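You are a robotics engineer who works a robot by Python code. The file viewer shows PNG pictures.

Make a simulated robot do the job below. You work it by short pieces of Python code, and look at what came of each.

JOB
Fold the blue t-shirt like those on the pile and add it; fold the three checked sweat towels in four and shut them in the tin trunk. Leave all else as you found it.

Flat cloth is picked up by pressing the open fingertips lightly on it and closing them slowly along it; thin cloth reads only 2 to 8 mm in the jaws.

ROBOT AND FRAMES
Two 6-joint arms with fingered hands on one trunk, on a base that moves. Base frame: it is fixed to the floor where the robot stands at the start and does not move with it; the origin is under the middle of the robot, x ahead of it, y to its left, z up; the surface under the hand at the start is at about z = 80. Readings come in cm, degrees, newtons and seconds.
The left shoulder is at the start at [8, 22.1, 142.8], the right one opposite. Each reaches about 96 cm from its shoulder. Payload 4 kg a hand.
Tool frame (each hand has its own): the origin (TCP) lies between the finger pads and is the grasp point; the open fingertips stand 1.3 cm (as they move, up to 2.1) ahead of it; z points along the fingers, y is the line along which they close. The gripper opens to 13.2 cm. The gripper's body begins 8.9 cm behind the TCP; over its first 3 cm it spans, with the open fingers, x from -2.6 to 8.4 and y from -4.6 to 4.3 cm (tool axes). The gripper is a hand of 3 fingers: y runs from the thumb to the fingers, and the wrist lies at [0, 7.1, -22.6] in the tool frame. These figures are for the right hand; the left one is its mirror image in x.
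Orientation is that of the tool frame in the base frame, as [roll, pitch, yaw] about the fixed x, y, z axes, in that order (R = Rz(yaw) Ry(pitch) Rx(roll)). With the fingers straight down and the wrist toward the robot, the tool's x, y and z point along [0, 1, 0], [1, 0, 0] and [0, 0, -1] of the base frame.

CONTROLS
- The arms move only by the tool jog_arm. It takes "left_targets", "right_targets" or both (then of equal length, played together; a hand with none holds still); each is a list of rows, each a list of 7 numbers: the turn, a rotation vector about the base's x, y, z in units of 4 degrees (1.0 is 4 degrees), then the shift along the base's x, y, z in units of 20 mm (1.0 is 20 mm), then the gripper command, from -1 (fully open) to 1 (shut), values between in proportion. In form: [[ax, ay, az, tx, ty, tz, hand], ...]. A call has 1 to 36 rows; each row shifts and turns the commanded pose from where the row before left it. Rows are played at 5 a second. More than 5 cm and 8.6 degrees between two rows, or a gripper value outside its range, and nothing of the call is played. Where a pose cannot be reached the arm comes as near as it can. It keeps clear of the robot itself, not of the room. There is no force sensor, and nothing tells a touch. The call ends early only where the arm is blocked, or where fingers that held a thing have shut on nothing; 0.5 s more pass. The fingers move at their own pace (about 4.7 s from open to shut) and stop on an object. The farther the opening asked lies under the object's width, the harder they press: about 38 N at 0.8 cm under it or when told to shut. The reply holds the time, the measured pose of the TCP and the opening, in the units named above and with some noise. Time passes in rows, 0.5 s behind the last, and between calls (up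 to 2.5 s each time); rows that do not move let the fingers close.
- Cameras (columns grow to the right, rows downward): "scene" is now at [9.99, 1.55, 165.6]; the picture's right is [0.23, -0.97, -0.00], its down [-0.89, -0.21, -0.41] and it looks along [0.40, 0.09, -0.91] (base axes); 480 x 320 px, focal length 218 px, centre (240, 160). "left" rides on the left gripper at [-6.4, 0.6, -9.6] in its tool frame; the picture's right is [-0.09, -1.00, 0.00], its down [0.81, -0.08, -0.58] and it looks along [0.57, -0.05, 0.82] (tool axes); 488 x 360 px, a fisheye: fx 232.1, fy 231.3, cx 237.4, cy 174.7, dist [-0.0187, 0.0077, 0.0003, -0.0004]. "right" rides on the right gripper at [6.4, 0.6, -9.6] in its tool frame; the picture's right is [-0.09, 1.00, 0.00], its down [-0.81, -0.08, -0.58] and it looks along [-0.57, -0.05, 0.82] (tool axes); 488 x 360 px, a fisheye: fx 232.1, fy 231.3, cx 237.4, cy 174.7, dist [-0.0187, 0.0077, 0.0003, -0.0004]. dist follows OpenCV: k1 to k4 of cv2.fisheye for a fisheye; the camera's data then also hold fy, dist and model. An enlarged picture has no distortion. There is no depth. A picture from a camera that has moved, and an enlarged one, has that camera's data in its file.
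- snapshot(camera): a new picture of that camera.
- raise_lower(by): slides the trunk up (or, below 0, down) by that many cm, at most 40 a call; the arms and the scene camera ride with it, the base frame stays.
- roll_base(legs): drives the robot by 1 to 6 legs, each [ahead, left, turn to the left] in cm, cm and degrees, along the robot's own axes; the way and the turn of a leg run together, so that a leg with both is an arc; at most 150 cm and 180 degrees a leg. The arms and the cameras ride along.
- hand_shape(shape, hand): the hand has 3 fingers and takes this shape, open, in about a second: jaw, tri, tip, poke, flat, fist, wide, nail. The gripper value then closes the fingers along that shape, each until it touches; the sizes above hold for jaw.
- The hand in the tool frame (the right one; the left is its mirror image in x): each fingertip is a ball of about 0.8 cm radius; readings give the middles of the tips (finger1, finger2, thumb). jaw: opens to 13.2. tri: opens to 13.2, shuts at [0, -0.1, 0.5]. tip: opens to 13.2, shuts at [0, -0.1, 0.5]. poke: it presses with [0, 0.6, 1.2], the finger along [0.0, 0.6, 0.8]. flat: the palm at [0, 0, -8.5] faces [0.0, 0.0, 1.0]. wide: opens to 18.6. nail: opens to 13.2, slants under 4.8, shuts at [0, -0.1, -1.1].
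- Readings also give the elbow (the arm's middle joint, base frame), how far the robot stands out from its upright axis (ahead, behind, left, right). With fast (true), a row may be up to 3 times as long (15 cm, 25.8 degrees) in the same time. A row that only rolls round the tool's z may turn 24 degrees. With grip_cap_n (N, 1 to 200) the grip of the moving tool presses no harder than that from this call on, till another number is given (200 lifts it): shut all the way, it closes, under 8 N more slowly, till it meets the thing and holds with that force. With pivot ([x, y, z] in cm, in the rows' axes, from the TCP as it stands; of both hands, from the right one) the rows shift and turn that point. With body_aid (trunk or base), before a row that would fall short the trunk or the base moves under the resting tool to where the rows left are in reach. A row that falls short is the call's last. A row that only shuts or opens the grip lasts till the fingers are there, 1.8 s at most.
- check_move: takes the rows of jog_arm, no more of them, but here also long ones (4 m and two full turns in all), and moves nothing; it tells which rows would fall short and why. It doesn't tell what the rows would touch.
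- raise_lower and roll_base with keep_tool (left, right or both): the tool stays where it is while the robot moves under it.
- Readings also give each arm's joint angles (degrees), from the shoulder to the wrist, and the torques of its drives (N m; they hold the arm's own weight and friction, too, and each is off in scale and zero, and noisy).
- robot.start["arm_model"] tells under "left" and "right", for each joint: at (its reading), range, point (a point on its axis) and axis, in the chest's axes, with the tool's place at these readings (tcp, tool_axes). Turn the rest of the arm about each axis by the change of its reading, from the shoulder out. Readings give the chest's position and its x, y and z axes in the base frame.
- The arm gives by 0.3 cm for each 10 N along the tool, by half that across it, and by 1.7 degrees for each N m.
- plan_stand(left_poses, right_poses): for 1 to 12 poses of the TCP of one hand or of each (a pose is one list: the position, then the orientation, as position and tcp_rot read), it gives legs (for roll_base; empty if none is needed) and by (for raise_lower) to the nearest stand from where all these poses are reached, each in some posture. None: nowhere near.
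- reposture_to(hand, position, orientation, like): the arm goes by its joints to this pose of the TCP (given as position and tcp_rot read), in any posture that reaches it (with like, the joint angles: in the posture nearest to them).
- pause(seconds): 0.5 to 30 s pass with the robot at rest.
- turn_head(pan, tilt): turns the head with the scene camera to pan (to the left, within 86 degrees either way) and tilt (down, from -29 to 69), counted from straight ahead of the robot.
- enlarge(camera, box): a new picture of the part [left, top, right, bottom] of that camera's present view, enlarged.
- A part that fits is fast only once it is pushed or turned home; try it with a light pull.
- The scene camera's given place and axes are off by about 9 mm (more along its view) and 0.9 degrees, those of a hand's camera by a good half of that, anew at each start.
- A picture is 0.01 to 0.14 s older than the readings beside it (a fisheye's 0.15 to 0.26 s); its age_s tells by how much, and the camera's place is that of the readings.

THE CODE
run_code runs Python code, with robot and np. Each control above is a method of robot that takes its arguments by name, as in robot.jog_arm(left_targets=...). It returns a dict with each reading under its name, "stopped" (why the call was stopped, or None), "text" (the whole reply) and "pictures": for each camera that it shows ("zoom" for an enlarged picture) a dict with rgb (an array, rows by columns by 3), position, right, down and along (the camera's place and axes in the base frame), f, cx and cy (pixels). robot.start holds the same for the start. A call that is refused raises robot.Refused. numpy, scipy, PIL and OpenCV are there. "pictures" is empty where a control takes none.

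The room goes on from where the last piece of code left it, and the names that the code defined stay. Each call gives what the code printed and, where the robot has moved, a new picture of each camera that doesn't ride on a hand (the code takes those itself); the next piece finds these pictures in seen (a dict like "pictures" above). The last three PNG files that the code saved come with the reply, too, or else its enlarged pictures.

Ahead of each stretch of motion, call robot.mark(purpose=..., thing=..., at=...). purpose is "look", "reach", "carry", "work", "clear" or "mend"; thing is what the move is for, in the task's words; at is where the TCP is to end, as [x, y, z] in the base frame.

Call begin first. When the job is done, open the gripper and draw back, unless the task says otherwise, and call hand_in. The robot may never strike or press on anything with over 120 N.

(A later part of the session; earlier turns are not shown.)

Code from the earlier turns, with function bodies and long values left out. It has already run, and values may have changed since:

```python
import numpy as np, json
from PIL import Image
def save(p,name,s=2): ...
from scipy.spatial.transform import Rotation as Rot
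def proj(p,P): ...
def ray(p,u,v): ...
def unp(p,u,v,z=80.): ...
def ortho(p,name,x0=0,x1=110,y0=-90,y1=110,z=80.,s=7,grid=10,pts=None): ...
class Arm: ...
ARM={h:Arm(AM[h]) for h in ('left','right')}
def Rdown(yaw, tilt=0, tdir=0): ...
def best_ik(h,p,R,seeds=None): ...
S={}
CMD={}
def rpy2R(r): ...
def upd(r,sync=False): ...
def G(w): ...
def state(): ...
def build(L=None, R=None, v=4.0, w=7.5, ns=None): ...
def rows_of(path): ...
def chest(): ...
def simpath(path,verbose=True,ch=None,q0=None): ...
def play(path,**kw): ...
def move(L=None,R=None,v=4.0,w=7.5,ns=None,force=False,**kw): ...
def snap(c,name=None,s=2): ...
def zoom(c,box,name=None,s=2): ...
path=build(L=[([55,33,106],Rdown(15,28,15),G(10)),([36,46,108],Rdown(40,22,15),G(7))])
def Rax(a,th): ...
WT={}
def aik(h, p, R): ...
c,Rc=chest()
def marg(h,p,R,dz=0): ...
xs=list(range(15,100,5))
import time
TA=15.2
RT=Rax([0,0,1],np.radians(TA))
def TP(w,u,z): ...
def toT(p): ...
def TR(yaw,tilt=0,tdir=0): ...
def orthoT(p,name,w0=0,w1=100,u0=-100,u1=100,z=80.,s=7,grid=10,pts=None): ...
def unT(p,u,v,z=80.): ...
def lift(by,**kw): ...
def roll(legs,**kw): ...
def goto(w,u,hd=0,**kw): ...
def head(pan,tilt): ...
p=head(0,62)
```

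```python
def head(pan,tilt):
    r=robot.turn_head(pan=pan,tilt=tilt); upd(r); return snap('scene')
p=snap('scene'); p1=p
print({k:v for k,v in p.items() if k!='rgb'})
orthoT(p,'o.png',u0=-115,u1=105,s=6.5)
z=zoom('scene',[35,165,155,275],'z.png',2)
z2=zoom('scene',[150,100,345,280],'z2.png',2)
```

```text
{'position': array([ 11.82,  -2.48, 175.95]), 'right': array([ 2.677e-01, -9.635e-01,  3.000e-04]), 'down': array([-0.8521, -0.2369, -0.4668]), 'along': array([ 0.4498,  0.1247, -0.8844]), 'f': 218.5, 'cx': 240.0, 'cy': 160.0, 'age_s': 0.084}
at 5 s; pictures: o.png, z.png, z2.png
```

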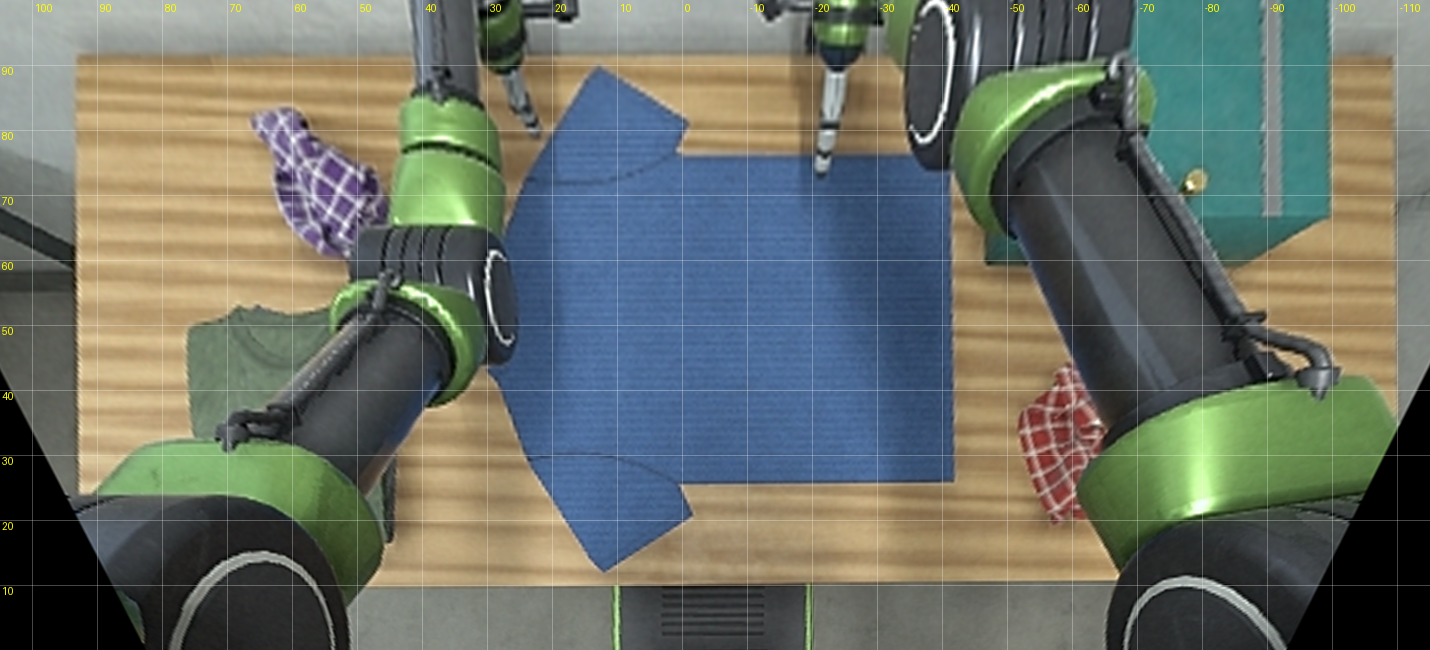

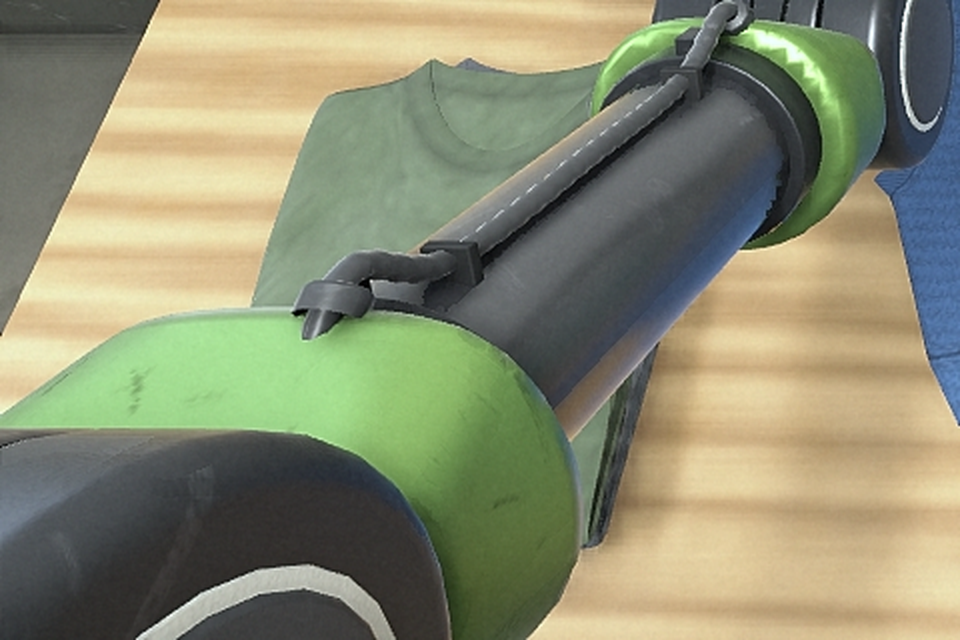

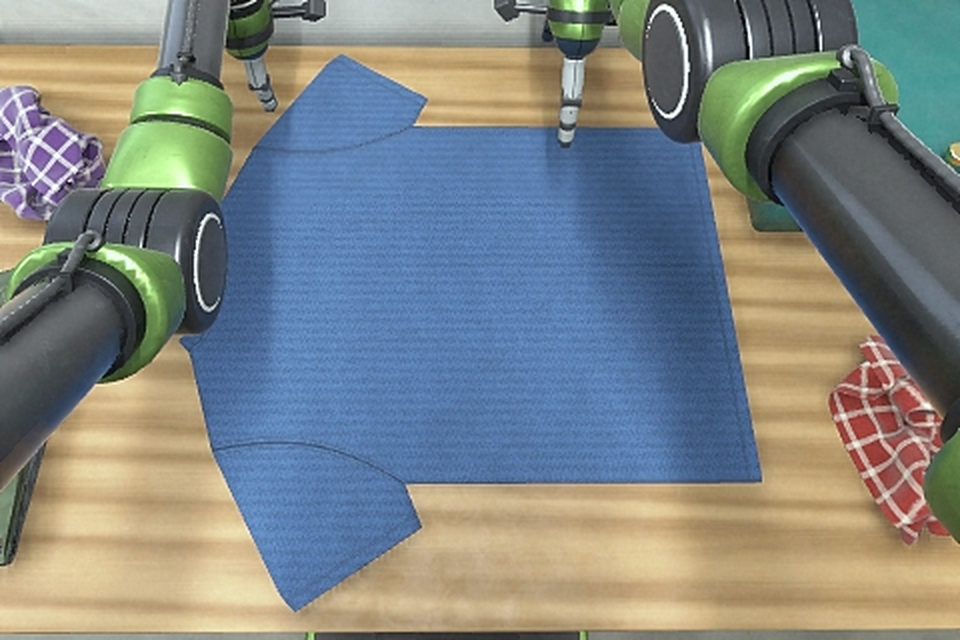

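```python
def tri(rays):
    A=np.zeros((3,3));b=np.zeros(3)
    for p,u,v in rays:
        d=ray(p,u,v); M=np.eye(3)-np.outer(d,d); A+=M; b+=M@p['position']
    X=np.linalg.solve(A,b); return X,[float(np.linalg.norm(np.cross(X-p['position'],ray(p,u,v))).round(2)) for p,u,v in rays]
pl0=dict(position=np.array([68.67,15.68,101.13]),right=np.array([-0.8745,-0.0929,-0.4761]),down=np.array([-0.3409,0.8159,0.467]),along=np.array([0.3451,0.5707,-0.7452]),f=232.1,fy=231.3,cx=237.4,cy=174.7,dist=[-0.0187,0.0077,0.0003,-0.0004],model='fisheye')
for a,b in(((487,152),(427,100)),((407,360),(342,55)),((579,185),(414,126))):
    X,e=tri([(pl0,a[0]/2,a[1]/2),(z2,b[0]/2,b[1]/2)]); print(toT(X).round(1),e,unT(pl0,a[0]/2,a[1]/2).round(1),unT(z2,b[0]/2,b[1]/2).round(1))
for n,b in dict(hem=(761,482),pit=(406,483),cuff=(422,526),tip=(296,610),sh=(213,450),neck=(180,340)).items(): print(n,unT(z2,b[0]/2,b[1]/2).round(1))
def margT(h,P,R,w,u,dz,hd=0):
    Rb=Rax([0,0,1],np.radians(TA+hd)); c=TP(w,u,142.8+dz)+Rb@[0.6,0,0]
    s=[x for x in aik(h,Rb.T@(P-c),Rb.T@R) if x[0][5]<0]
    return max([m for q,m in s]) if s else -99
def arc(w0,wf,u,t,k=0.85,z0=81.5):
    r=wf-w0; a=np.pi*t
    return TP(wf-r*np.cos(a),u,z0+abs(r)*k*np.sin(a))
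res=[]
for w in(-6,-9,-12,-15):
  for dz in(0,4,7,10):
    for t0,t1 in((25,25),(25,10),(30,0)):
      m=min(min(margT('left',arc(14.5,36.5,12,t),TR(90,t0+(t1-t0)*max(0,2*t-1)),w,-8,dz),margT('right',arc(27.5,36.5,-39,t),TR(-90,t0+(t1-t0)*t),w,-8,dz)) for t in np.linspace(0,1,11))
      res.append((round(m),w,dz,t0,t1))
print(sorted(res)[::-1][:16])
```

```text
[83.5 -1.1 76.3] [0.14, 0.14] [81.5 -1.5 80. ] [80.8 -1.1 80. ]
[90.6 12.6 78.7] [0.2, 0.2] [89.7 11.8 80. ] [89.3 12.4 80. ]
[77.6  0.8 77.7] [0.04, 0.04] [76.9  0.4 80. ] [76.   0.7 80. ]
hem [ 25.7 -41.8  80. ]
pit [25.4  0.2 80. ]
cuff [20.7 -1.8 80. ]
tip [12.  11.8 80. ]
sh [29.  23.5 80. ]
neck [42.8 29.8 80. ]
[(18, -6, 10, 25, 25), (15, -9, 7, 25, 25), (13, -6, 7, 25, 25), (13, -6, 7, 25, 10), (13, -9, 10, 25, 25), (13, -12, 4, 25, 25), (12, -12, 7, 25, 25), (10, -9, 4, 25, 25), (10, -9, 4, 25, 10), (10, -15, 0, 25, 25), (9, -6, 4, 30, 0), (8, -6, 4, 25, 25), (8, -6, 4, 25, 10), (7, -12, 0, 25, 25), (7, -12, 0, 25, 10), (7, -15, 4, 25, 25)]
at 5 s; pictures: none, as the robot has not moved
```

```python
TIPLOG=[]
_upd0=upd
def upd(r,sync=False):
    _upd0(r,sync)
    for h in('left','right'):
        if h+'_fingertips' in r: TIPLOG.append((h,r[h+'_shape'],r[h+'_gripper_width'],r[h+'_fingertips']))
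robot.mark(purpose='reach',thing='blue t-shirt',at=TP(15.3,10.4,82).tolist())
goto(-7,-8)
def campose(h,P,R):
    sx=-1 if h=='left' else 1
    al=np.array([-0.57*sx,-0.05,0.82]); rt=np.array([-0.09,sx*1.0,0]); dn=np.array([-0.81*sx,-0.08,-0.58])
    d=dict(pl0); d.update(position=P+R@np.array([6.4*sx,0.6,-9.6]),along=R@al,right=R@rt,down=R@dn); return d
pile=np.array([TP(w,u,83) for w,u in((16,44),(16,74),(51,74),(51,44))])
for P,R in(((42,36,100),(50,25)),((40,34,102),(35,30)),((38,38,100),(60,20)),((36,34,100),(45,28))):
    print(P,R,proj(campose('left',TP(*P),TR(*R)),pile).round().tolist(),margT('left',TP(*P),TR(*R),-7,-8,10))
state()
```

```text
base T [-6.8 -7.9  0. ] -0.3
(42, 36, 100) (50, 25) [[305.0, 306.0], [177.0, 331.0], [81.0, 201.0], [184.0, 111.0]] -9.259829998724612
(40, 34, 102) (35, 30) [[342.0, 295.0], [226.0, 338.0], [123.0, 226.0], [194.0, 129.0]] -10.989191840551172
(38, 38, 100) (60, 20) [[274.0, 278.0], [136.0, 299.0], [51.0, 149.0], [174.0, 59.0]] -13.321900713995518
(36, 34, 100) (45, 28) [[296.0, 291.0], [173.0, 324.0], [80.0, 194.0], [161.0, 97.0]] -10.866436219933021
left [60.18, 30.48, 102.2] [151.6, 0.1, 104.9] w 13.19 q [-0.1, 36.6, 0.0, 61.4, 0.0, -109.3, 0.0] cmd-meas [0. 0. 0.]
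right [63.62, -4.14, 102.08] [-179.7, 0.1, 105.0] w 13.19 q [-8.4, 60.1, 0.0, 15.4, 6.0, -115.0, 9.1] cmd-meas [0. 0. 0.]
base [-4.48, -9.41, 14.9] chest [-3.8, -9.44, 152.67] t 6.5 stopped None
at 7 s; pictures: scene
```

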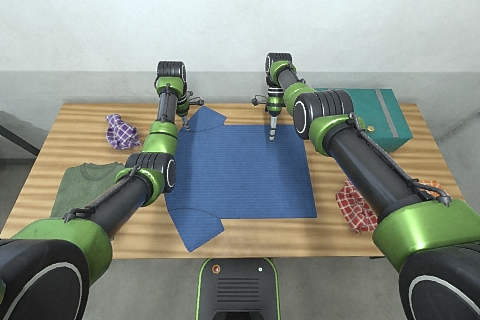

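```python
z=zoom('scene',[40,150,160,250],'z.png',2); zp=z
orthoT(z,'o.png',w0=5,w1=65,u0=30,u1=90,z=83,s=14,grid=5)
L=[(TP(42,14,97),TR(35,36),G(9)),(TP(15.3,10.4,87),TR(90,25),G(4.5))]
R=[(TP(48,-27,96),TR(-35,33),G(9)),(TP(27.4,-37,87),TR(-90,25),G(5))]
path=build(L,R); simpath(path)
print(robot.check_move(**rows_of(path))['text'])
```

```text
left rows 15 maxerr 0.01 bad [] qmin [   1.  -46.    0.   71.    4. -112.    4.] qmax [ 39.  30.   0. 118.  45. -79.  41.] end [ 39. -46.   0. 114.  45. -83.  30.] step 14
right rows 15 maxerr 6.65 bad [0, 1, 2, 3] qmin [  -7.  -23.    0.   45.   10. -115.   14.] qmax [ 39.  45.   0. 106.  45. -91.  41.] end [ 39. -23.   0. 104.  45. -92.  38.] step 15
left hand would fall short: row 12, 13, 14, 15 (row 12: the arm would meet the robot's body; short by 2.4 cm and 5.0 degrees; the last pose is in reach with the trunk moved by -75.0 cm; with body_aid the robot looks for a place from which the rows are in reach)
right hand would fall short: row 1, 2, 3, 4, 5, 6, 7, 8, 9, 10, 11, 12, 13, 14, 15 (row 1: joint 5 at its end (1 is at the shoulder); short by 2.1 cm and 7.0 degrees; the last pose is in reach with the trunk moved by 5.0 cm; with body_aid the robot looks for a place from which the rows are in reach)
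left fingertips at the last pose, as now bent (base frame): [[11.1, 21.4, 87.4], [9.0, 20.8, 86.3], [13.9, 6.7, 86.9]]
right fingertips at the last pose, as now bent (base frame): [[38.7, -35.6, 87.5], [36.6, -36.2, 86.4], [33.8, -21.5, 87.0]]
at 7 s; pictures: scene, z.png, o.png
```

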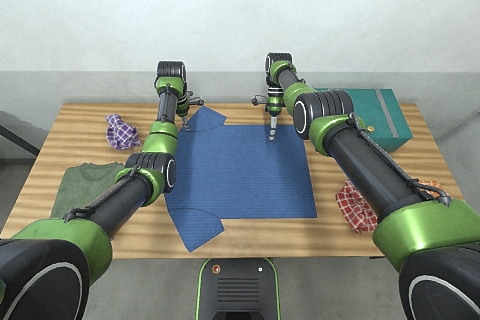

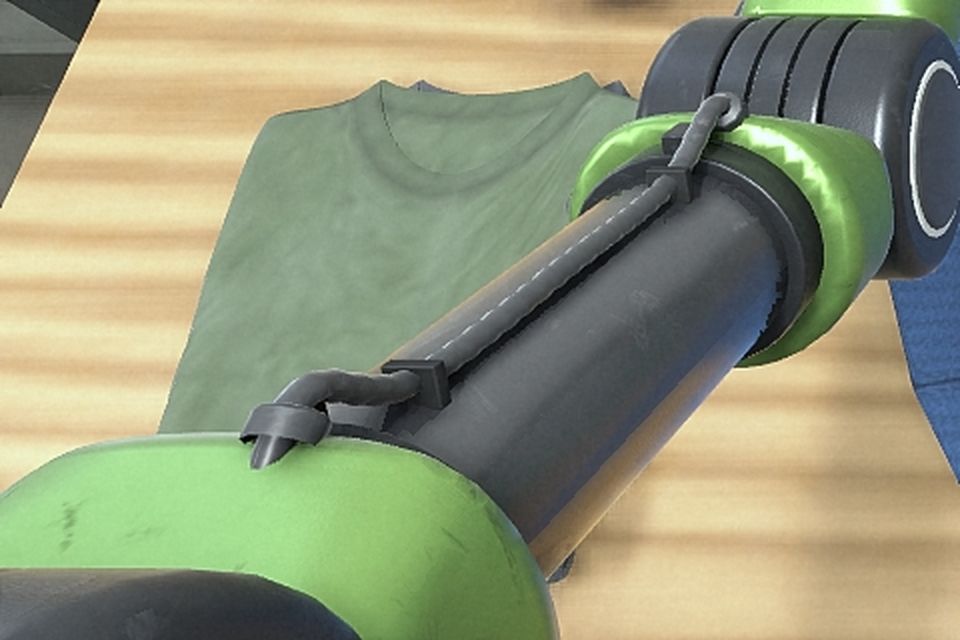

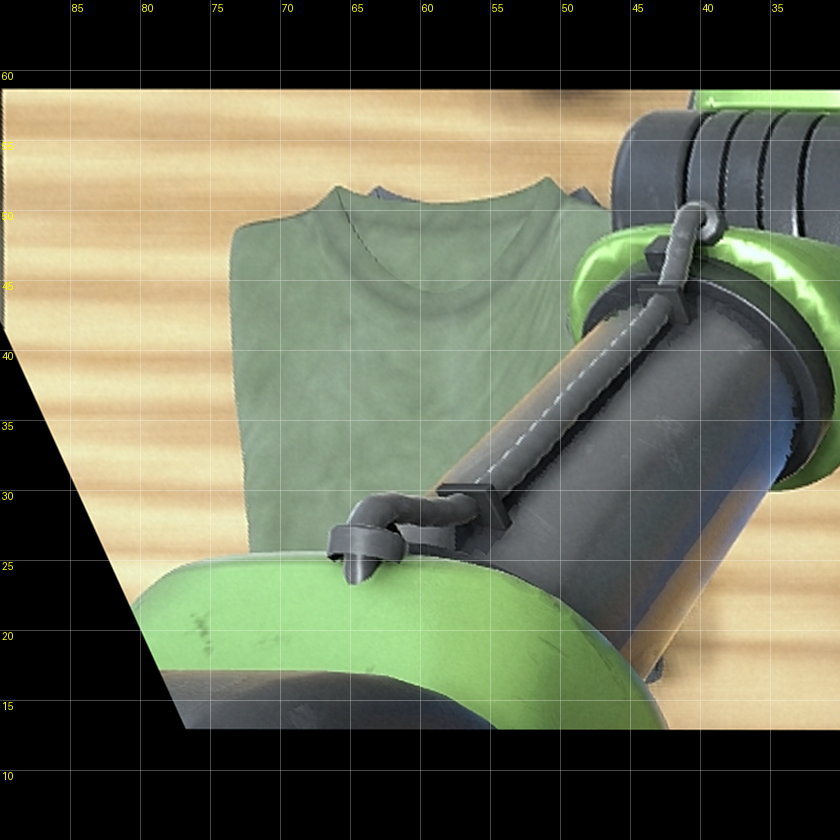

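```python
def chk(path,n=400):
    rows=rows_of(path)
    m=len(next(iter(rows.values())))
    if m>36:
        st=int(np.ceil(m/36)); path={h:P[::-1][::st][::-1] for h,P in path.items()}; rows=rows_of(path)
    t=robot.check_move(**rows)['text']
    print('\n'.join(l[:n] for l in t.split('\n') if 'fingertips' not in l and not l.startswith('at ')))
for yaw,tilt in((90,15),(90,10),(90,0),(-90,25),(-90,15)):
    s=np.sign(yaw)
    L=[(TP(45,14,96),TR(35*s,36),G(9)),(TP(22,11,89),TR(80*s,tilt+5),G(5)),(TP(15.3,10.4,85),TR(yaw,tilt),G(4.5)),(TP(15.3,10.4,81),None,None)]
    path=build(L); print(yaw,tilt); simpath(path); chk(path)
R=[(TP(62,-22,99),TR(-12,22),G(12)),(TP(46,-29,94),TR(-45,30),G(9)),(TP(27.4,-37,86),TR(-90,20),G(5))]
path=build(None,R); simpath(path); chk(path)
```

```text
90 15
left rows 16 maxerr 0.01 bad [] qmin [   1.  -41.    0.   71.    4. -111.    5.] qmax [ 24.  30.   0. 116.  44. -76.  51.] end [ 24. -38.   0. 103.  44. -76.  45.] step 9
left hand would fall short: row 13, 14, 15 (row 13: the arm would meet the robot's body; short by 3.5 cm and 7.0 degrees; no clear posture reaches the last pose from here; it does with the base 10.0 cm ahead and 0.0 to the left; it does with the tool turned by [7.0, 13.0, 3.0] degrees about the base axes; with body_aid the robot looks for a place from which the rows are in reach)
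90 10
left rows 16 maxerr 0.00 bad [] qmin [   1.  -39.    0.   71.    4. -111.    5.] qmax [ 20.  30.   0. 116.  42. -77.  58.] end [ 20. -36.   0. 103.  42. -77.  53.] step 9
left hand would fall short: row 13, 14, 15 (row 13: the arm would meet the robot's body; short by 1.4 cm and 3.0 degrees; no clear posture reaches the last pose from here; it does with the base 10.0 cm ahead and 0.0 to the left; it does with the tool turned by [-4.0, 14.0, 0.0] degrees about the base axes; with body_aid the robot looks for a place from which the rows are in reach)
90 0
left rows 17 maxerr 0.00 bad [] qmin [   1.  -34.    0.   71.    4. -111.    5.] qmax [ 15.  30.   0. 113.  39. -84.  70.] end [ 15. -32.   0. 102.  39. -84.  66.] step 9
left hand would fall short: row 16 (row 16: the arm would meet the robot's body; short by 3.3 cm and 5.0 degrees; the last pose is in reach with the trunk moved by 5.0 cm; with body_aid the robot looks for a place from which the rows are in reach)
-90 25
left rows 16 maxerr 0.01 bad [] qmin [ -67.  -37.    0.   71.  -41. -111.  -32.] qmax [ -1.  30.   0. 114.  -4. -91.  -5.] end [-67. -34.   0.  99. -34. -97.  -8.] step 13
every row is in reach
-90 15
left rows 16 maxerr 0.01 bad [] qmin [ -52.  -35.    0.   71.  -38. -111.  -40.] qmax [ -1.  30.   0. 114.  -4. -95.  -5.] end [-52. -33.   0. 101. -34. -95. -27.] step 10
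every row is in reach
right rows 16 maxerr 1.82 bad [0, 1] qmin [  -8.  -21.    0.   33.    8. -115.   12.] qmax [ 36.  51.   0. 103.  42. -93.  45.] end [ 36. -21.   0. 102.  42. -93.  44.] step 12
right hand would fall short: row 1, 2, 3, 4, 5, 6, 7, 8, 9, 10, 11, 12, 13, 14, 15, 16 (row 1: joint 5 at its end (1 is at the shoulder); short by 0.7 cm and 6.0 degrees; another posture of the arm reaches the last pose; with body_aid the robot looks for a place from which the rows are in reach)
at 7 s; pictures: scene
```

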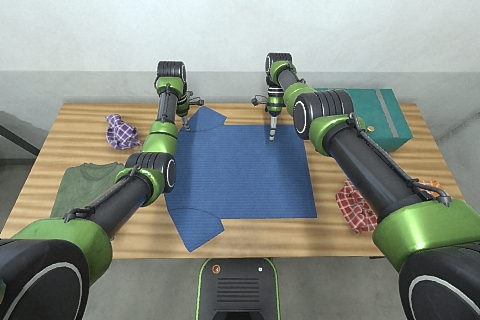

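```python
def qsol(h,P,R,like):
    c,Rc=chest(); s=[q for q,m in aik(h,Rc.T@(P-c),Rc.T@R) if m>-8]
    if not s: raise RuntimeError('no ik '+h)
    return min(s,key=lambda q:np.abs(q-like).sum())
def jpath(tg,v=4.3,w=7.8,bump=0.,n=None):
    # tg: {hand:(P,R,g)}; joint-space blend turned into rows
    c,Rc=chest(); F={}
    for h,(P,R,g) in tg.items():
        q0=np.array(S[h+'_joint angles'],float); q1=qsol(h,np.array(P),R,q0); A=ARM[h]
        def fk(q,A=A):
            p,r=A.fk(np.radians(q)); return c+Rc@p,Rc@r
        pa,Ra=fk(q0); pb,Rb=fk(q1)
        def f(t,h=h,q0=q0,q1=q1,fk=fk,da=CMD[h][0]-pa,db=np.array(P)-pb,ra=Rot.from_matrix(CMD[h][1]@Ra.T).as_rotvec(),rb=Rot.from_matrix(R@Rb.T).as_rotvec(),g0=CMD[h][2],g=CMD[h][2] if g is None else g):
            p,r=fk(q0+(q1-q0)*t); b=bump[h] if isinstance(bump,dict) else bump
            return [p+da*(1-t)+db*t+np.array([0,0,b*np.sin(np.pi*t)]),Rot.from_rotvec(ra*(1-t)+rb*t).as_matrix()@r,g0+(g-g0)*t]
        F[h]=f
    return resample(F,v,w,n)
def resample(F,v=4.3,w=7.8,n=None):
    ts=np.linspace(0,1,121); D=np.zeros(120)
    for h,f in F.items():
        Q=[f(t) for t in ts]
        D=np.maximum(D,[max(np.linalg.norm(b[0]-a[0])/v,np.degrees(Rot.from_matrix(b[1]@a[1].T).magnitude())/w,1e-6) for a,b in zip(Q,Q[1:])])
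    cs=np.r_[0,np.cumsum(D)]; N=max(int(np.ceil(cs[-1])),n or 1)
    tt=np.interp(np.arange(1,N+1)/N*cs[-1],cs,ts)
    return {h:[f(t) for t in tt] for h,f in F.items()}
def showpath(path,st=2):
    for h,P in path.items(): print(h,[toT(p[0]).round().astype(int).tolist() for p in P[::-1][::st][::-1]])
path=jpath({'left':(TP(15.3,10.4,85),TR(-90,20),G(4.6)),'right':(TP(27.4,-37,85),TR(90,20),G(5.2))},bump=3)
showpath(path); simpath(path); chk(path)
```

```text
left [[61, 8, 98], [55, 4, 95], [48, 1, 92], [41, 0, 89], [33, 0, 87], [25, 2, 85], [19, 6, 85], [15, 10, 85]]
right [[60, -22, 97], [58, -24, 93], [56, -27, 89], [52, -29, 86], [47, -31, 84], [40, -33, 83], [34, -35, 83], [27, -37, 85]]
left rows 16 maxerr 0.01 bad [] qmin [ -59.  -36.    0.   63.  -34. -110.  -21.] qmax [  -3.   34.    0.  109.   -2. -100.   -1.] end [ -59.  -36.    0.  109.  -34. -100.  -21.] step 5
right rows 16 maxerr 0.11 bad [] qmin [  -8.  -27.    0.   12.  -45. -110.  -66.] qmax [ -1.  60.   0. 104.   3. -66.   5.] end [ -1. -27.   0. 104. -45. -66. -66.] step 12
every row is in reach
at 7 s; pictures: scene
```

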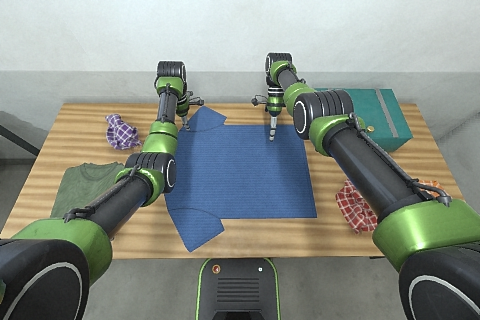

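```python
path=jpath({'left':(TP(15.3,10.4,85),TR(-90,20),G(4.6)),'right':(TP(27.4,-37,85),TR(90,20),G(5.2))},bump={'left':3,'right':7})
showpath(path); ok,_=simpath(path); chk(path)
if ok:
    play(path); state()
    print(S['left_fingertips'],S['right_fingertips'],S['left_joint torques'],S['right_joint torques'])
    pL=snap('left','l.png'); pR=snap('right','r.png')
```

```text
left [[61, 8, 98], [55, 4, 95], [48, 1, 92], [41, 0, 89], [33, 0, 87], [25, 2, 85], [19, 6, 85], [15, 10, 85]]
right [[60, -22, 99], [58, -24, 96], [56, -27, 93], [52, -29, 90], [47, -31, 88], [40, -33, 86], [34, -35, 85], [27, -37, 85]]
left rows 16 maxerr 0.01 bad [] qmin [ -59.  -36.    0.   63.  -34. -110.  -21.] qmax [  -3.   34.    0.  109.   -2. -100.   -1.] end [ -59.  -36.    0.  109.  -34. -100.  -21.] step 5
right rows 16 maxerr 0.01 bad [] qmin [  -8.  -27.    0.   19.  -45. -115.  -66.] qmax [ -1.  57.   0. 104.   3. -66.   5.] end [ -1. -27.   0. 104. -45. -66. -66.] step 12
right hand would fall short: row 2, 3, 4, 5, 6, 7, 8, 9, 10, 11, 12, 13, 14, 15, 16 (row 2: joint 5 at its end (1 is at the shoulder); short by 1.9 cm and 5.0 degrees; another posture of the arm reaches the last pose; with body_aid the robot looks for a place from which the rows are in reach)
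STOPPED None ['left', 'right'] time_s: 8.4
left_position: [56.45, 23.97, 98.61]
left_tcp_rot: [153.4, -2.9, 96.9]
left_gripper_width: 12.27
left_shape: jaw
left_fingertips: [[-1.28, 6.88, 0.47], [1.2, 6.91, 0.55], [0.0, -7.14, 0.39]]
left_joint angles: [-6.2, 28.5, 0.0, 68.8, -3.6, -110.3, -2.5]
left_joint torques: [-1.22, 25.04, -1.04, 7.93, 0.09, -0.12, 0.07]
left_elbow: [18.4, 16.9, 121.6]
right_position: [63.7, -5.09, 100.3]
right_tcp_rot: [177.8, 0.1, 108.0]
right_gripper_width: 12.31
right_shape: jaw
right_fingertips: [[1.2, 6.89, 0.47], [-1.24, 6.94, 0.46], [-0.08, -7.06, 0.43]]
right_joint angles: [-8.1, 55.4, 0.0, 
left [56.45, 23.97, 98.61] [153.4, -2.9, 96.9] w 12.27 q [-6.2, 28.5, 0.0, 68.8, -3.6, -110.3, -2.5] cmd-meas [0. 0. 0.]
right [63.7, -5.09, 100.3] [177.8, 0.1, 108.0] w 12.31 q [-8.1, 55.4, 0.0, 22.1, 3.3, -115.0, 5.6] cmd-meas [0. 0. 0.]
base [-4.49, -9.42, 14.9] chest [-4.07, -9.61, 152.67] t 8.4 stopped None
[[-1.28, 6.88, 0.47], [1.2, 6.91, 0.55], [0.0, -7.14, 0.39]] [[1.2, 6.89, 0.47], [-1.24, 6.94, 0.46], [-0.08, -7.06, 0.43]] [-1.22, 25.04, -1.04, 7.93, 0.09, -0.12, 0.07] [0.34, 33.31, -0.11, 7.55, 0.1, -0.51, -0.26]
at 8 s; pictures: scene, l.png, r.png
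```

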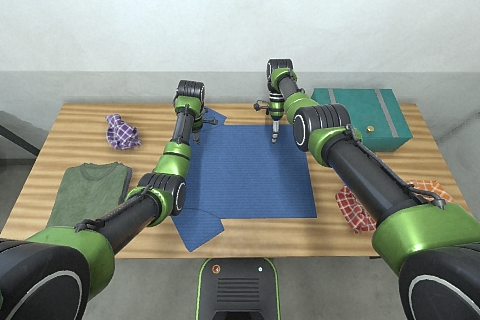

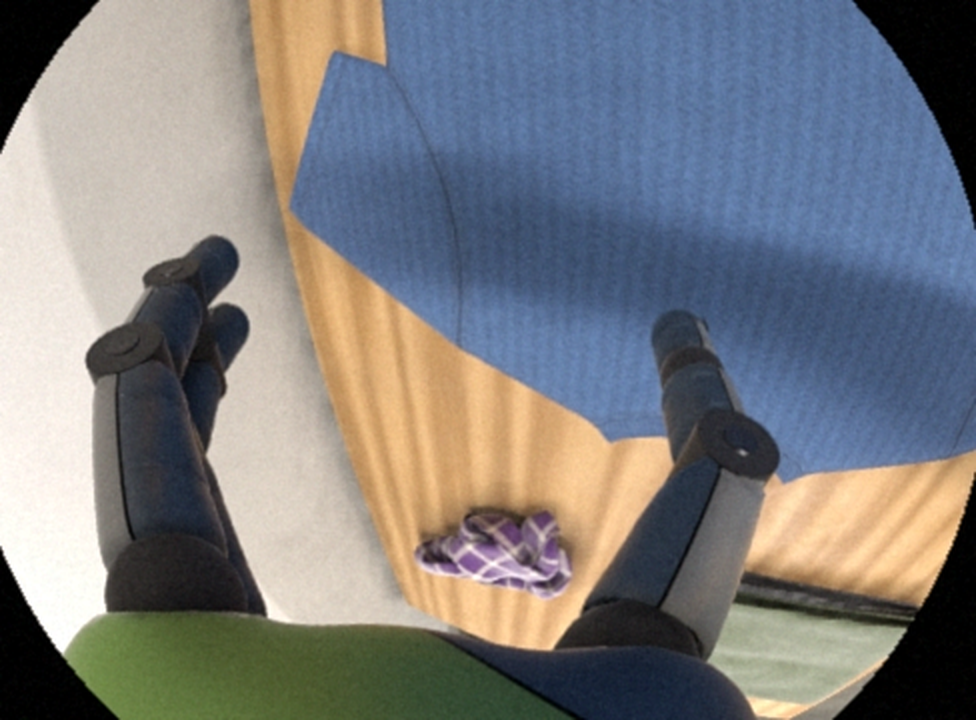

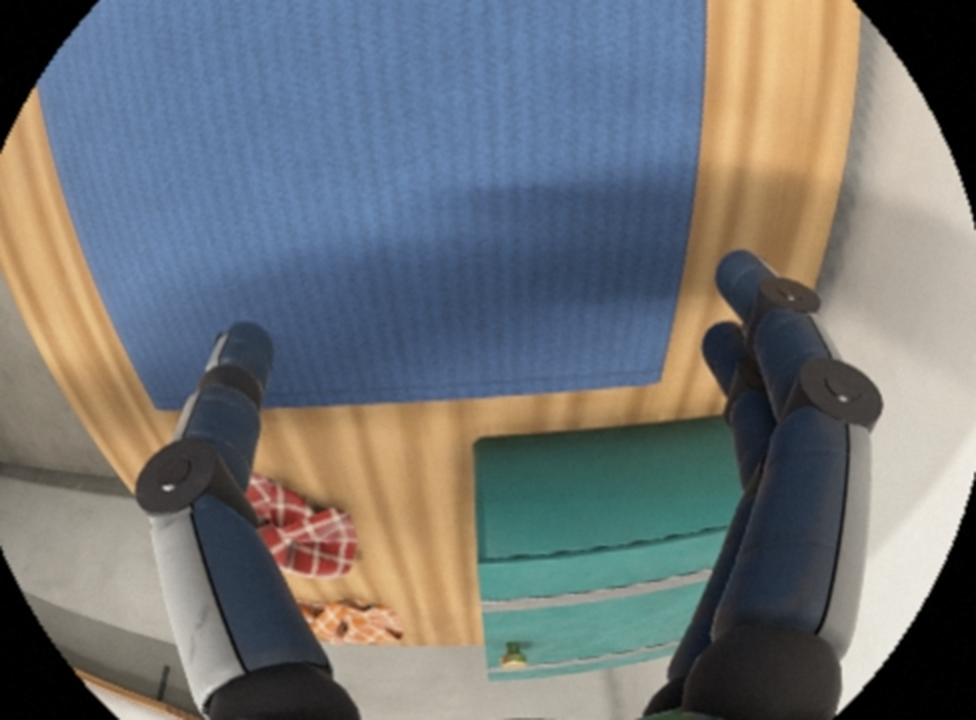

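```python
zp=zoom('scene',[35,150,155,245],'z.png',2)
orthoT(zp,'o.png',w0=5,w1=65,u0=30,u1=90,z=83,s=14,grid=5)
def chk(path,n=400,quiet=False):
    m=len(next(iter(path.values())))
    if m>36:
        st=int(np.ceil(m/36)); path={h:P[::-1][::st][::-1] for h,P in path.items()}
    t=robot.check_move(**rows_of(path))['text']; ok='every row is in reach' in t
    if not(ok and quiet): print('\n'.join(l[:n] for l in t.split('\n') if 'fingertips' not in l and not l.startswith('at ')))
    return ok
def go(path,**kw):
    if not chk(path,quiet=True):
        simpath(path); raise RuntimeError('not in reach; nothing moved')
    return play(path,**kw)
def move(L=None,R=None,v=4.0,w=7.5,ns=None,**kw): return go(build(L,R,v,w,ns),**kw)
path=jpath({'left':(TP(15.3,10.4,85),TR(-90,20),G(4.6)),'right':(TP(27.4,-37,85),TR(90,20),G(5.2))},bump={'left':2,'right':0})
P=path['right']; n=len(P)
for i,q in enumerate(P):
    t=(i+1)/n; q[0][2]+=6*np.sin(np.pi*t**1.7)
showpath(path); simpath(path)
go(path); state()
print(S['left_fingertips'],S['right_fingertips'],S['left_joint torques'],S['right_joint torques'])
pL=snap('left'); pR=snap('right')
Image.fromarray(np.hstack([pL['rgb'],pR['rgb']])).resize((1708,630),Image.LANCZOS).save('h.png')
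```

```text
left [[55, 4, 95], [48, 1, 91], [40, 0, 89], [32, 0, 86], [25, 3, 85], [19, 6, 85], [15, 10, 85]]
right [[59, -24, 95], [57, -26, 91], [53, -28, 89], [47, -31, 88], [41, -33, 87], [34, -35, 86], [27, -37, 85]]
left rows 14 maxerr 0.00 bad [] qmin [ -58.  -36.    0.   70.  -35. -110.  -22.] qmax [  -9.   25.    0.  109.   -5. -100.   -4.] end [ -58.  -36.    0.  109.  -35. -100.  -22.] step 5
right rows 14 maxerr 0.01 bad [] qmin [  -8.  -27.    0.   21.  -45. -109.  -66.] qmax [ -1.  53.   0. 104.   0. -66.   1.] end [ -1. -27.   0. 104. -45. -66. -66.] step 10
left [11.94, 14.04, 85.1] [179.8, -20.1, 15.2] w 4.52 q [-58.3, -36.4, 0.0, 108.9, -34.6, -99.8, -21.7] cmd-meas [ 0.1   0.01 -0.1 ]
right [35.8, -28.61, 85.16] [179.9, 19.9, -164.5] w 5.13 q [-1.1, -27.7, 0.0, 104.8, -44.8, -65.9, -67.1] cmd-meas [ 0.34  0.09 -0.16]
base [-4.49, -9.42, 14.9] chest [-4.63, -9.73, 152.67] t 12.2 stopped None
[[-1.25, 3.13, 0.51], [1.13, 3.05, 0.41], [0.02, -3.16, 0.37]] [[1.22, 3.4, 0.49], [-1.17, 3.33, 0.51], [-0.01, -3.47, 0.39]] [0.21, -4.94, -0.61, 6.04, -0.5, -0.16, -0.03] [0.25, 0.74, -0.39, 8.34, -0.38, -0.23, -0.07]
at 12 s; pictures: scene, z.png, o.png, h.png
```

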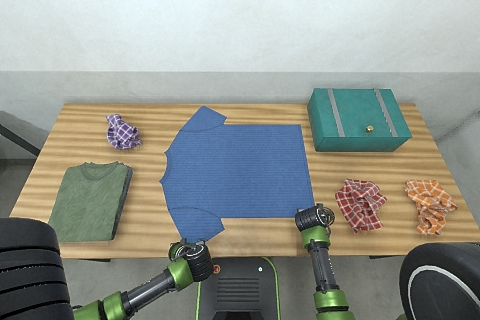

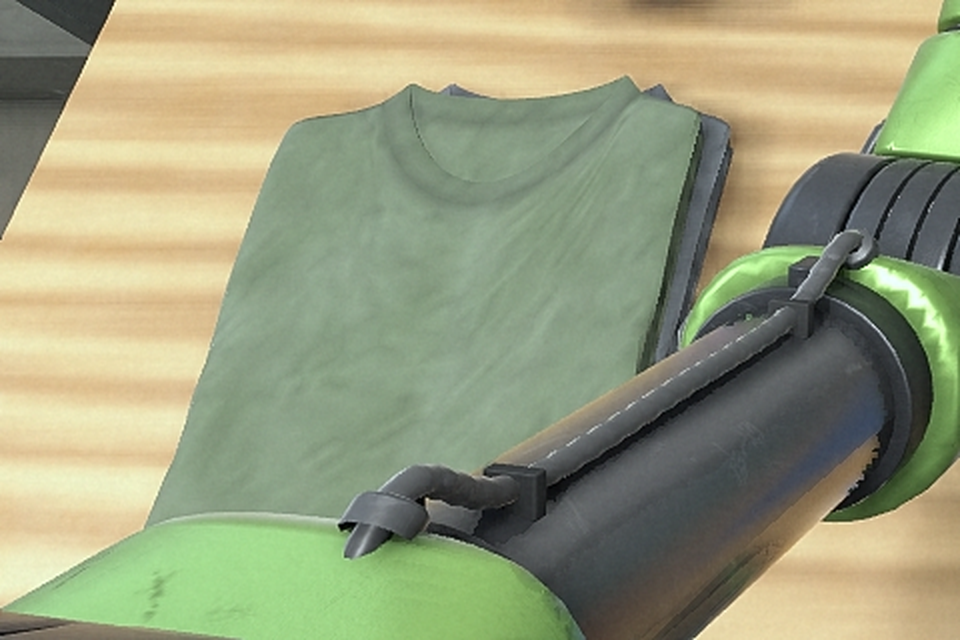

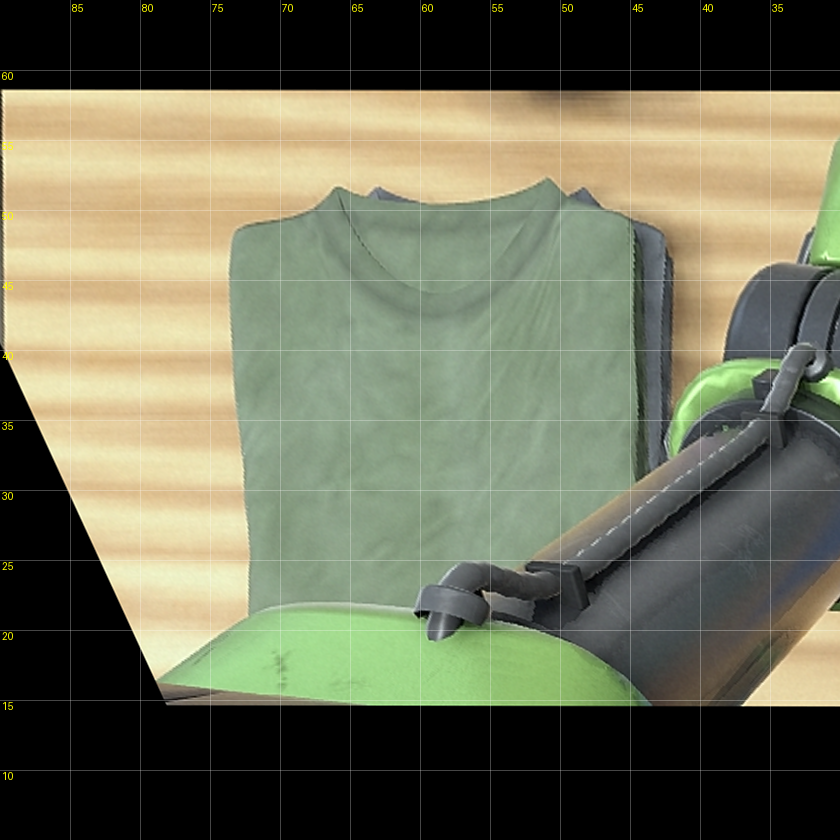

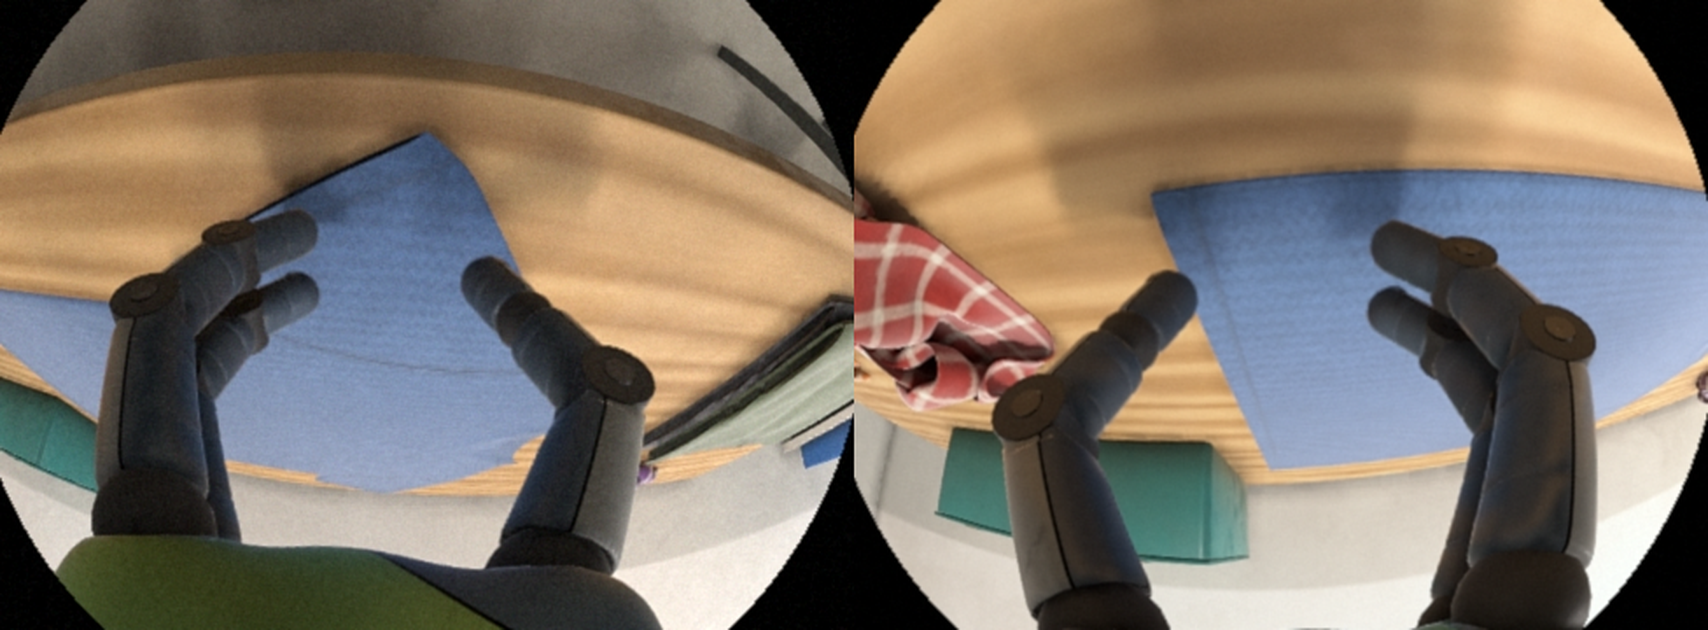

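```python
pA=snap('scene'); orthoT(pA,'o.png',u0=-115,u1=105,s=6.5)
zt=zoom('scene',[295,75,425,160],'z.png',2)
zs=zoom('scene',[150,95,330,255]); zpile=zoom('scene',[35,150,155,250]); ztw=zoom('scene',[325,165,470,245],'z2.png',2)
for z_ in(79.5,80,80.5): print(z_,'hem',unT(pR,(1152-854)/1.75,193/1.75,z_).round(1),'far hem',unT(pR,(1272-854)/1.75,468/1.75,z_).round(1),'tip',unT(pL,427/1.75,133/1.75,z_).round(1))
```

```text
79.5 hem [ 27.3 -41.5  79.5] far hem [ 76.7 -40.4  79.5] tip [13.2 10.4 79.5]
80 hem [ 26.9 -41.3  80. ] far hem [ 74.4 -40.3  80. ] tip [12.9 10.4 80. ]
80.5 hem [ 26.5 -41.1  80.5] far hem [ 72.  -40.1  80.5] tip [12.6 10.4 80.5]
at 12 s; pictures: o.png, z.png, z2.png
```

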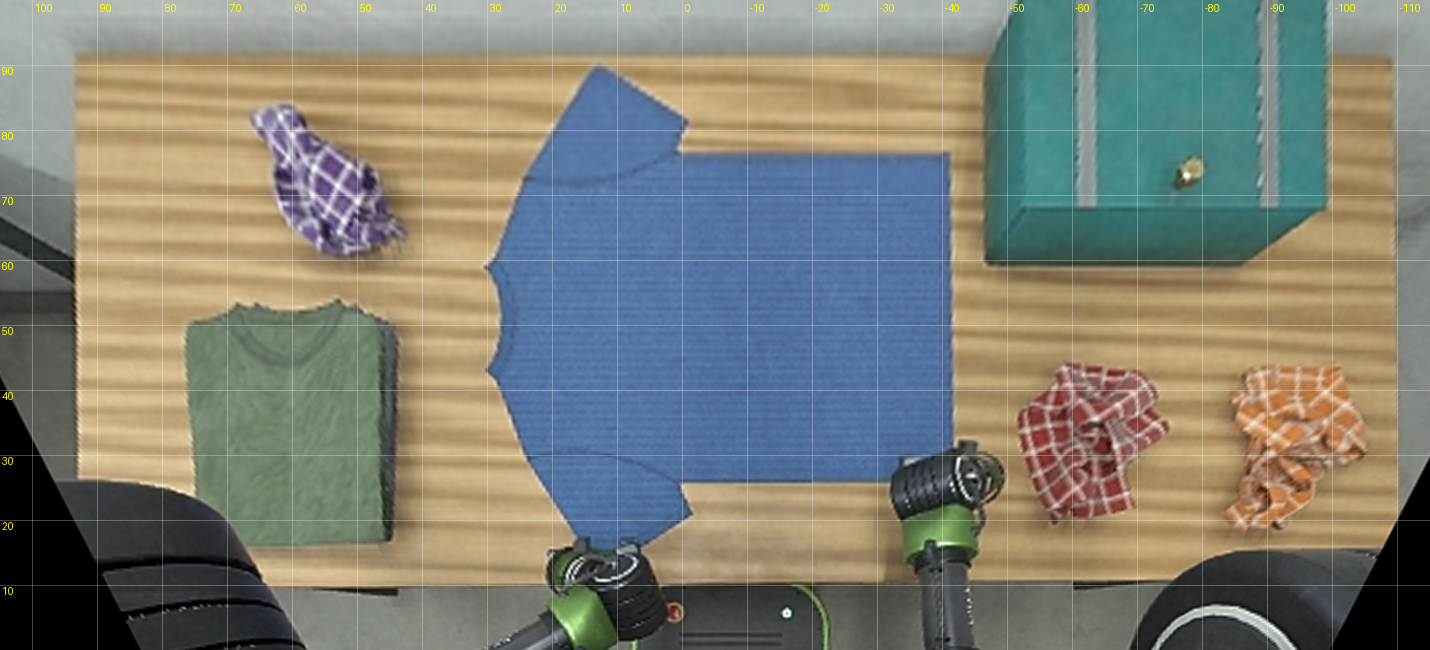

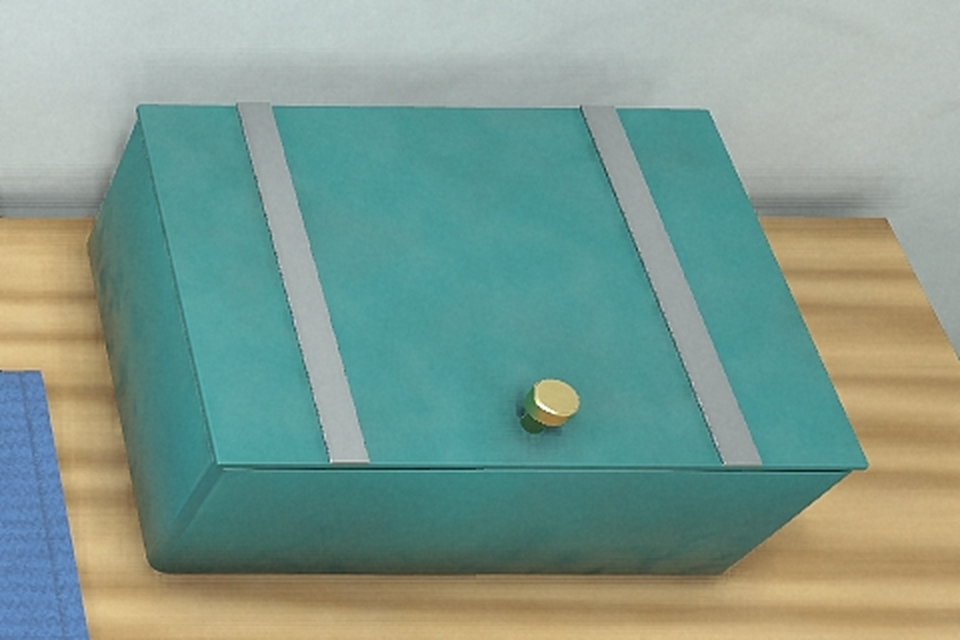

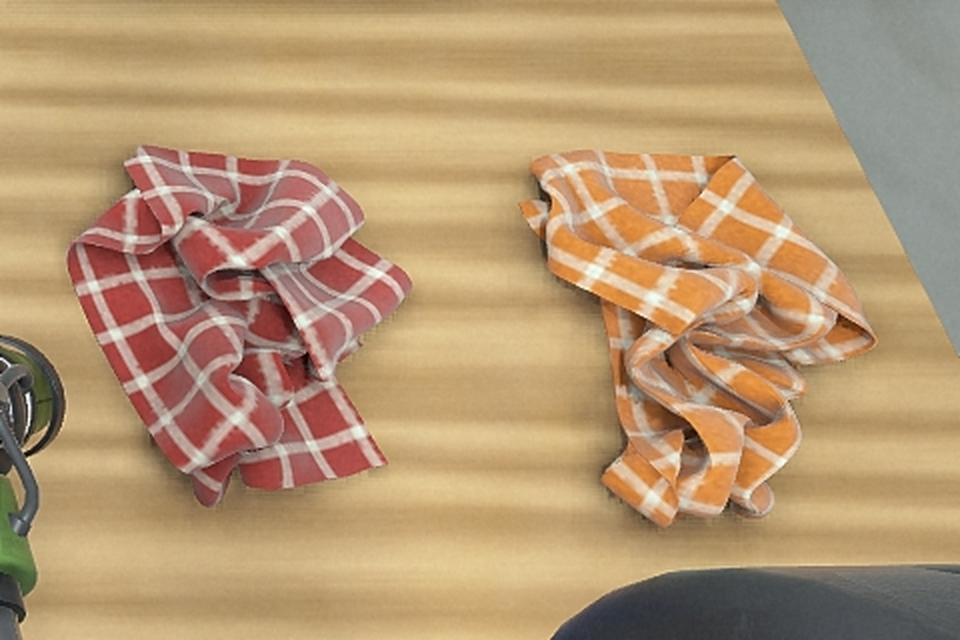

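```python
def TRr(yaw,tilt,roll_,tdir=0):
    # roll_ about the pinch's cross axis; >0 lowers the thumb
    R=TR(yaw,tilt,tdir); y=R[:,1]; ax=np.cross(y,[0,0,1.]); ax/=np.linalg.norm(ax)
    return Rax(ax,np.radians(roll_))@R
def tips(h):
    return np.array([toT(np.array(S[h+'_position'])+rpy2R(S[h+'_tcp_rot'])@np.array(t)) for t in S[h+'_fingertips']])
def tstate(hs=('left','right')):
    for h in hs: print(h,'T',toT(S[h+'_position']).round(2),'cmd-meas',toT(CMD[h][0]-np.array(S[h+'_position'])).round(2),'w',S[h+'_gripper_width'],'tipz',(tips(h)[:,2]-0.8).round(2),'tq',S[h+'_joint torques'])
def hands(name='h.png'):
    global pL,pR
    pL=snap('left'); pR=snap('right')
    Image.fromarray(np.hstack([pL['rgb'],pR['rgb']])).resize((1708,630),Image.LANCZOS).save(name)
for h,p in(('left',pL),('right',pR)):
    print(h,(proj(p,np.array([RT@t for t in tips(h)]))*1.75+([854,0] if h=='right' else 0)).round())
RL=TRr(-90,20,3.5); RR=TRr(90,20,3.5)
move([(TP(17.2,9.4,82.2),RL,None)],[(TP(28.8,-36.9,82.2),RR,None)],v=1.5); tstate()
for z_ in(81.6,81.1):
    move([(TP(17.2,9.4,z_),RL,None)],[(TP(28.8,-36.9,z_),RR,None)]); tstate()
hands()
```

```text
left [[310. 240.]
 [315. 310.]
 [519. 298.]]
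right [[1382.  240.]
 [1376.  308.]
 [1155.  296.]]
left T [17.18  9.42 82.27] cmd-meas [ 0.02 -0.02 -0.07] w 4.52 tipz [80.77 81.67 80.93] tq [-0.88, -4.13, -0.71, 6.2, -0.24, -0.14, 0.11]
right T [ 28.43 -36.93  82.38] cmd-meas [ 0.37  0.03 -0.18] w 5.13 tipz [80.93 81.72 80.99] tq [-0.07, 1.9, 0.1, 8.84, -0.3, 0.02, -0.14]
left T [17.2   9.42 81.79] cmd-meas [-0.   -0.02 -0.19] w 4.52 tipz [80.29 81.19 80.44] tq [-0.59, -4.56, -0.4, 4.69, -0.01, 0.06, 0.04]
right T [ 28.39 -36.92  81.83] cmd-meas [ 0.41  0.02 -0.23] w 5.13 tipz [80.39 81.17 80.43] tq [-0.44, 1.35, -0.32, 7.84, -0.38, -0.05, -0.11]
left T [17.2   9.43 81.69] cmd-meas [-0.   -0.03 -0.59] w 4.67 tipz [80.16 81.09 80.36] tq [-0.76, -6.0, -0.82, 0.93, 1.59, 0.36, -0.61]
right T [ 28.4  -36.95  81.69] cmd-meas [ 0.4   0.05 -0.59] w 5.17 tipz [80.21 81.01 80.34] tq [-0.4, -0.67, 0.13, 4.41, 0.31, -0.25, -0.27]
at 15 s; pictures: scene, h.png
```

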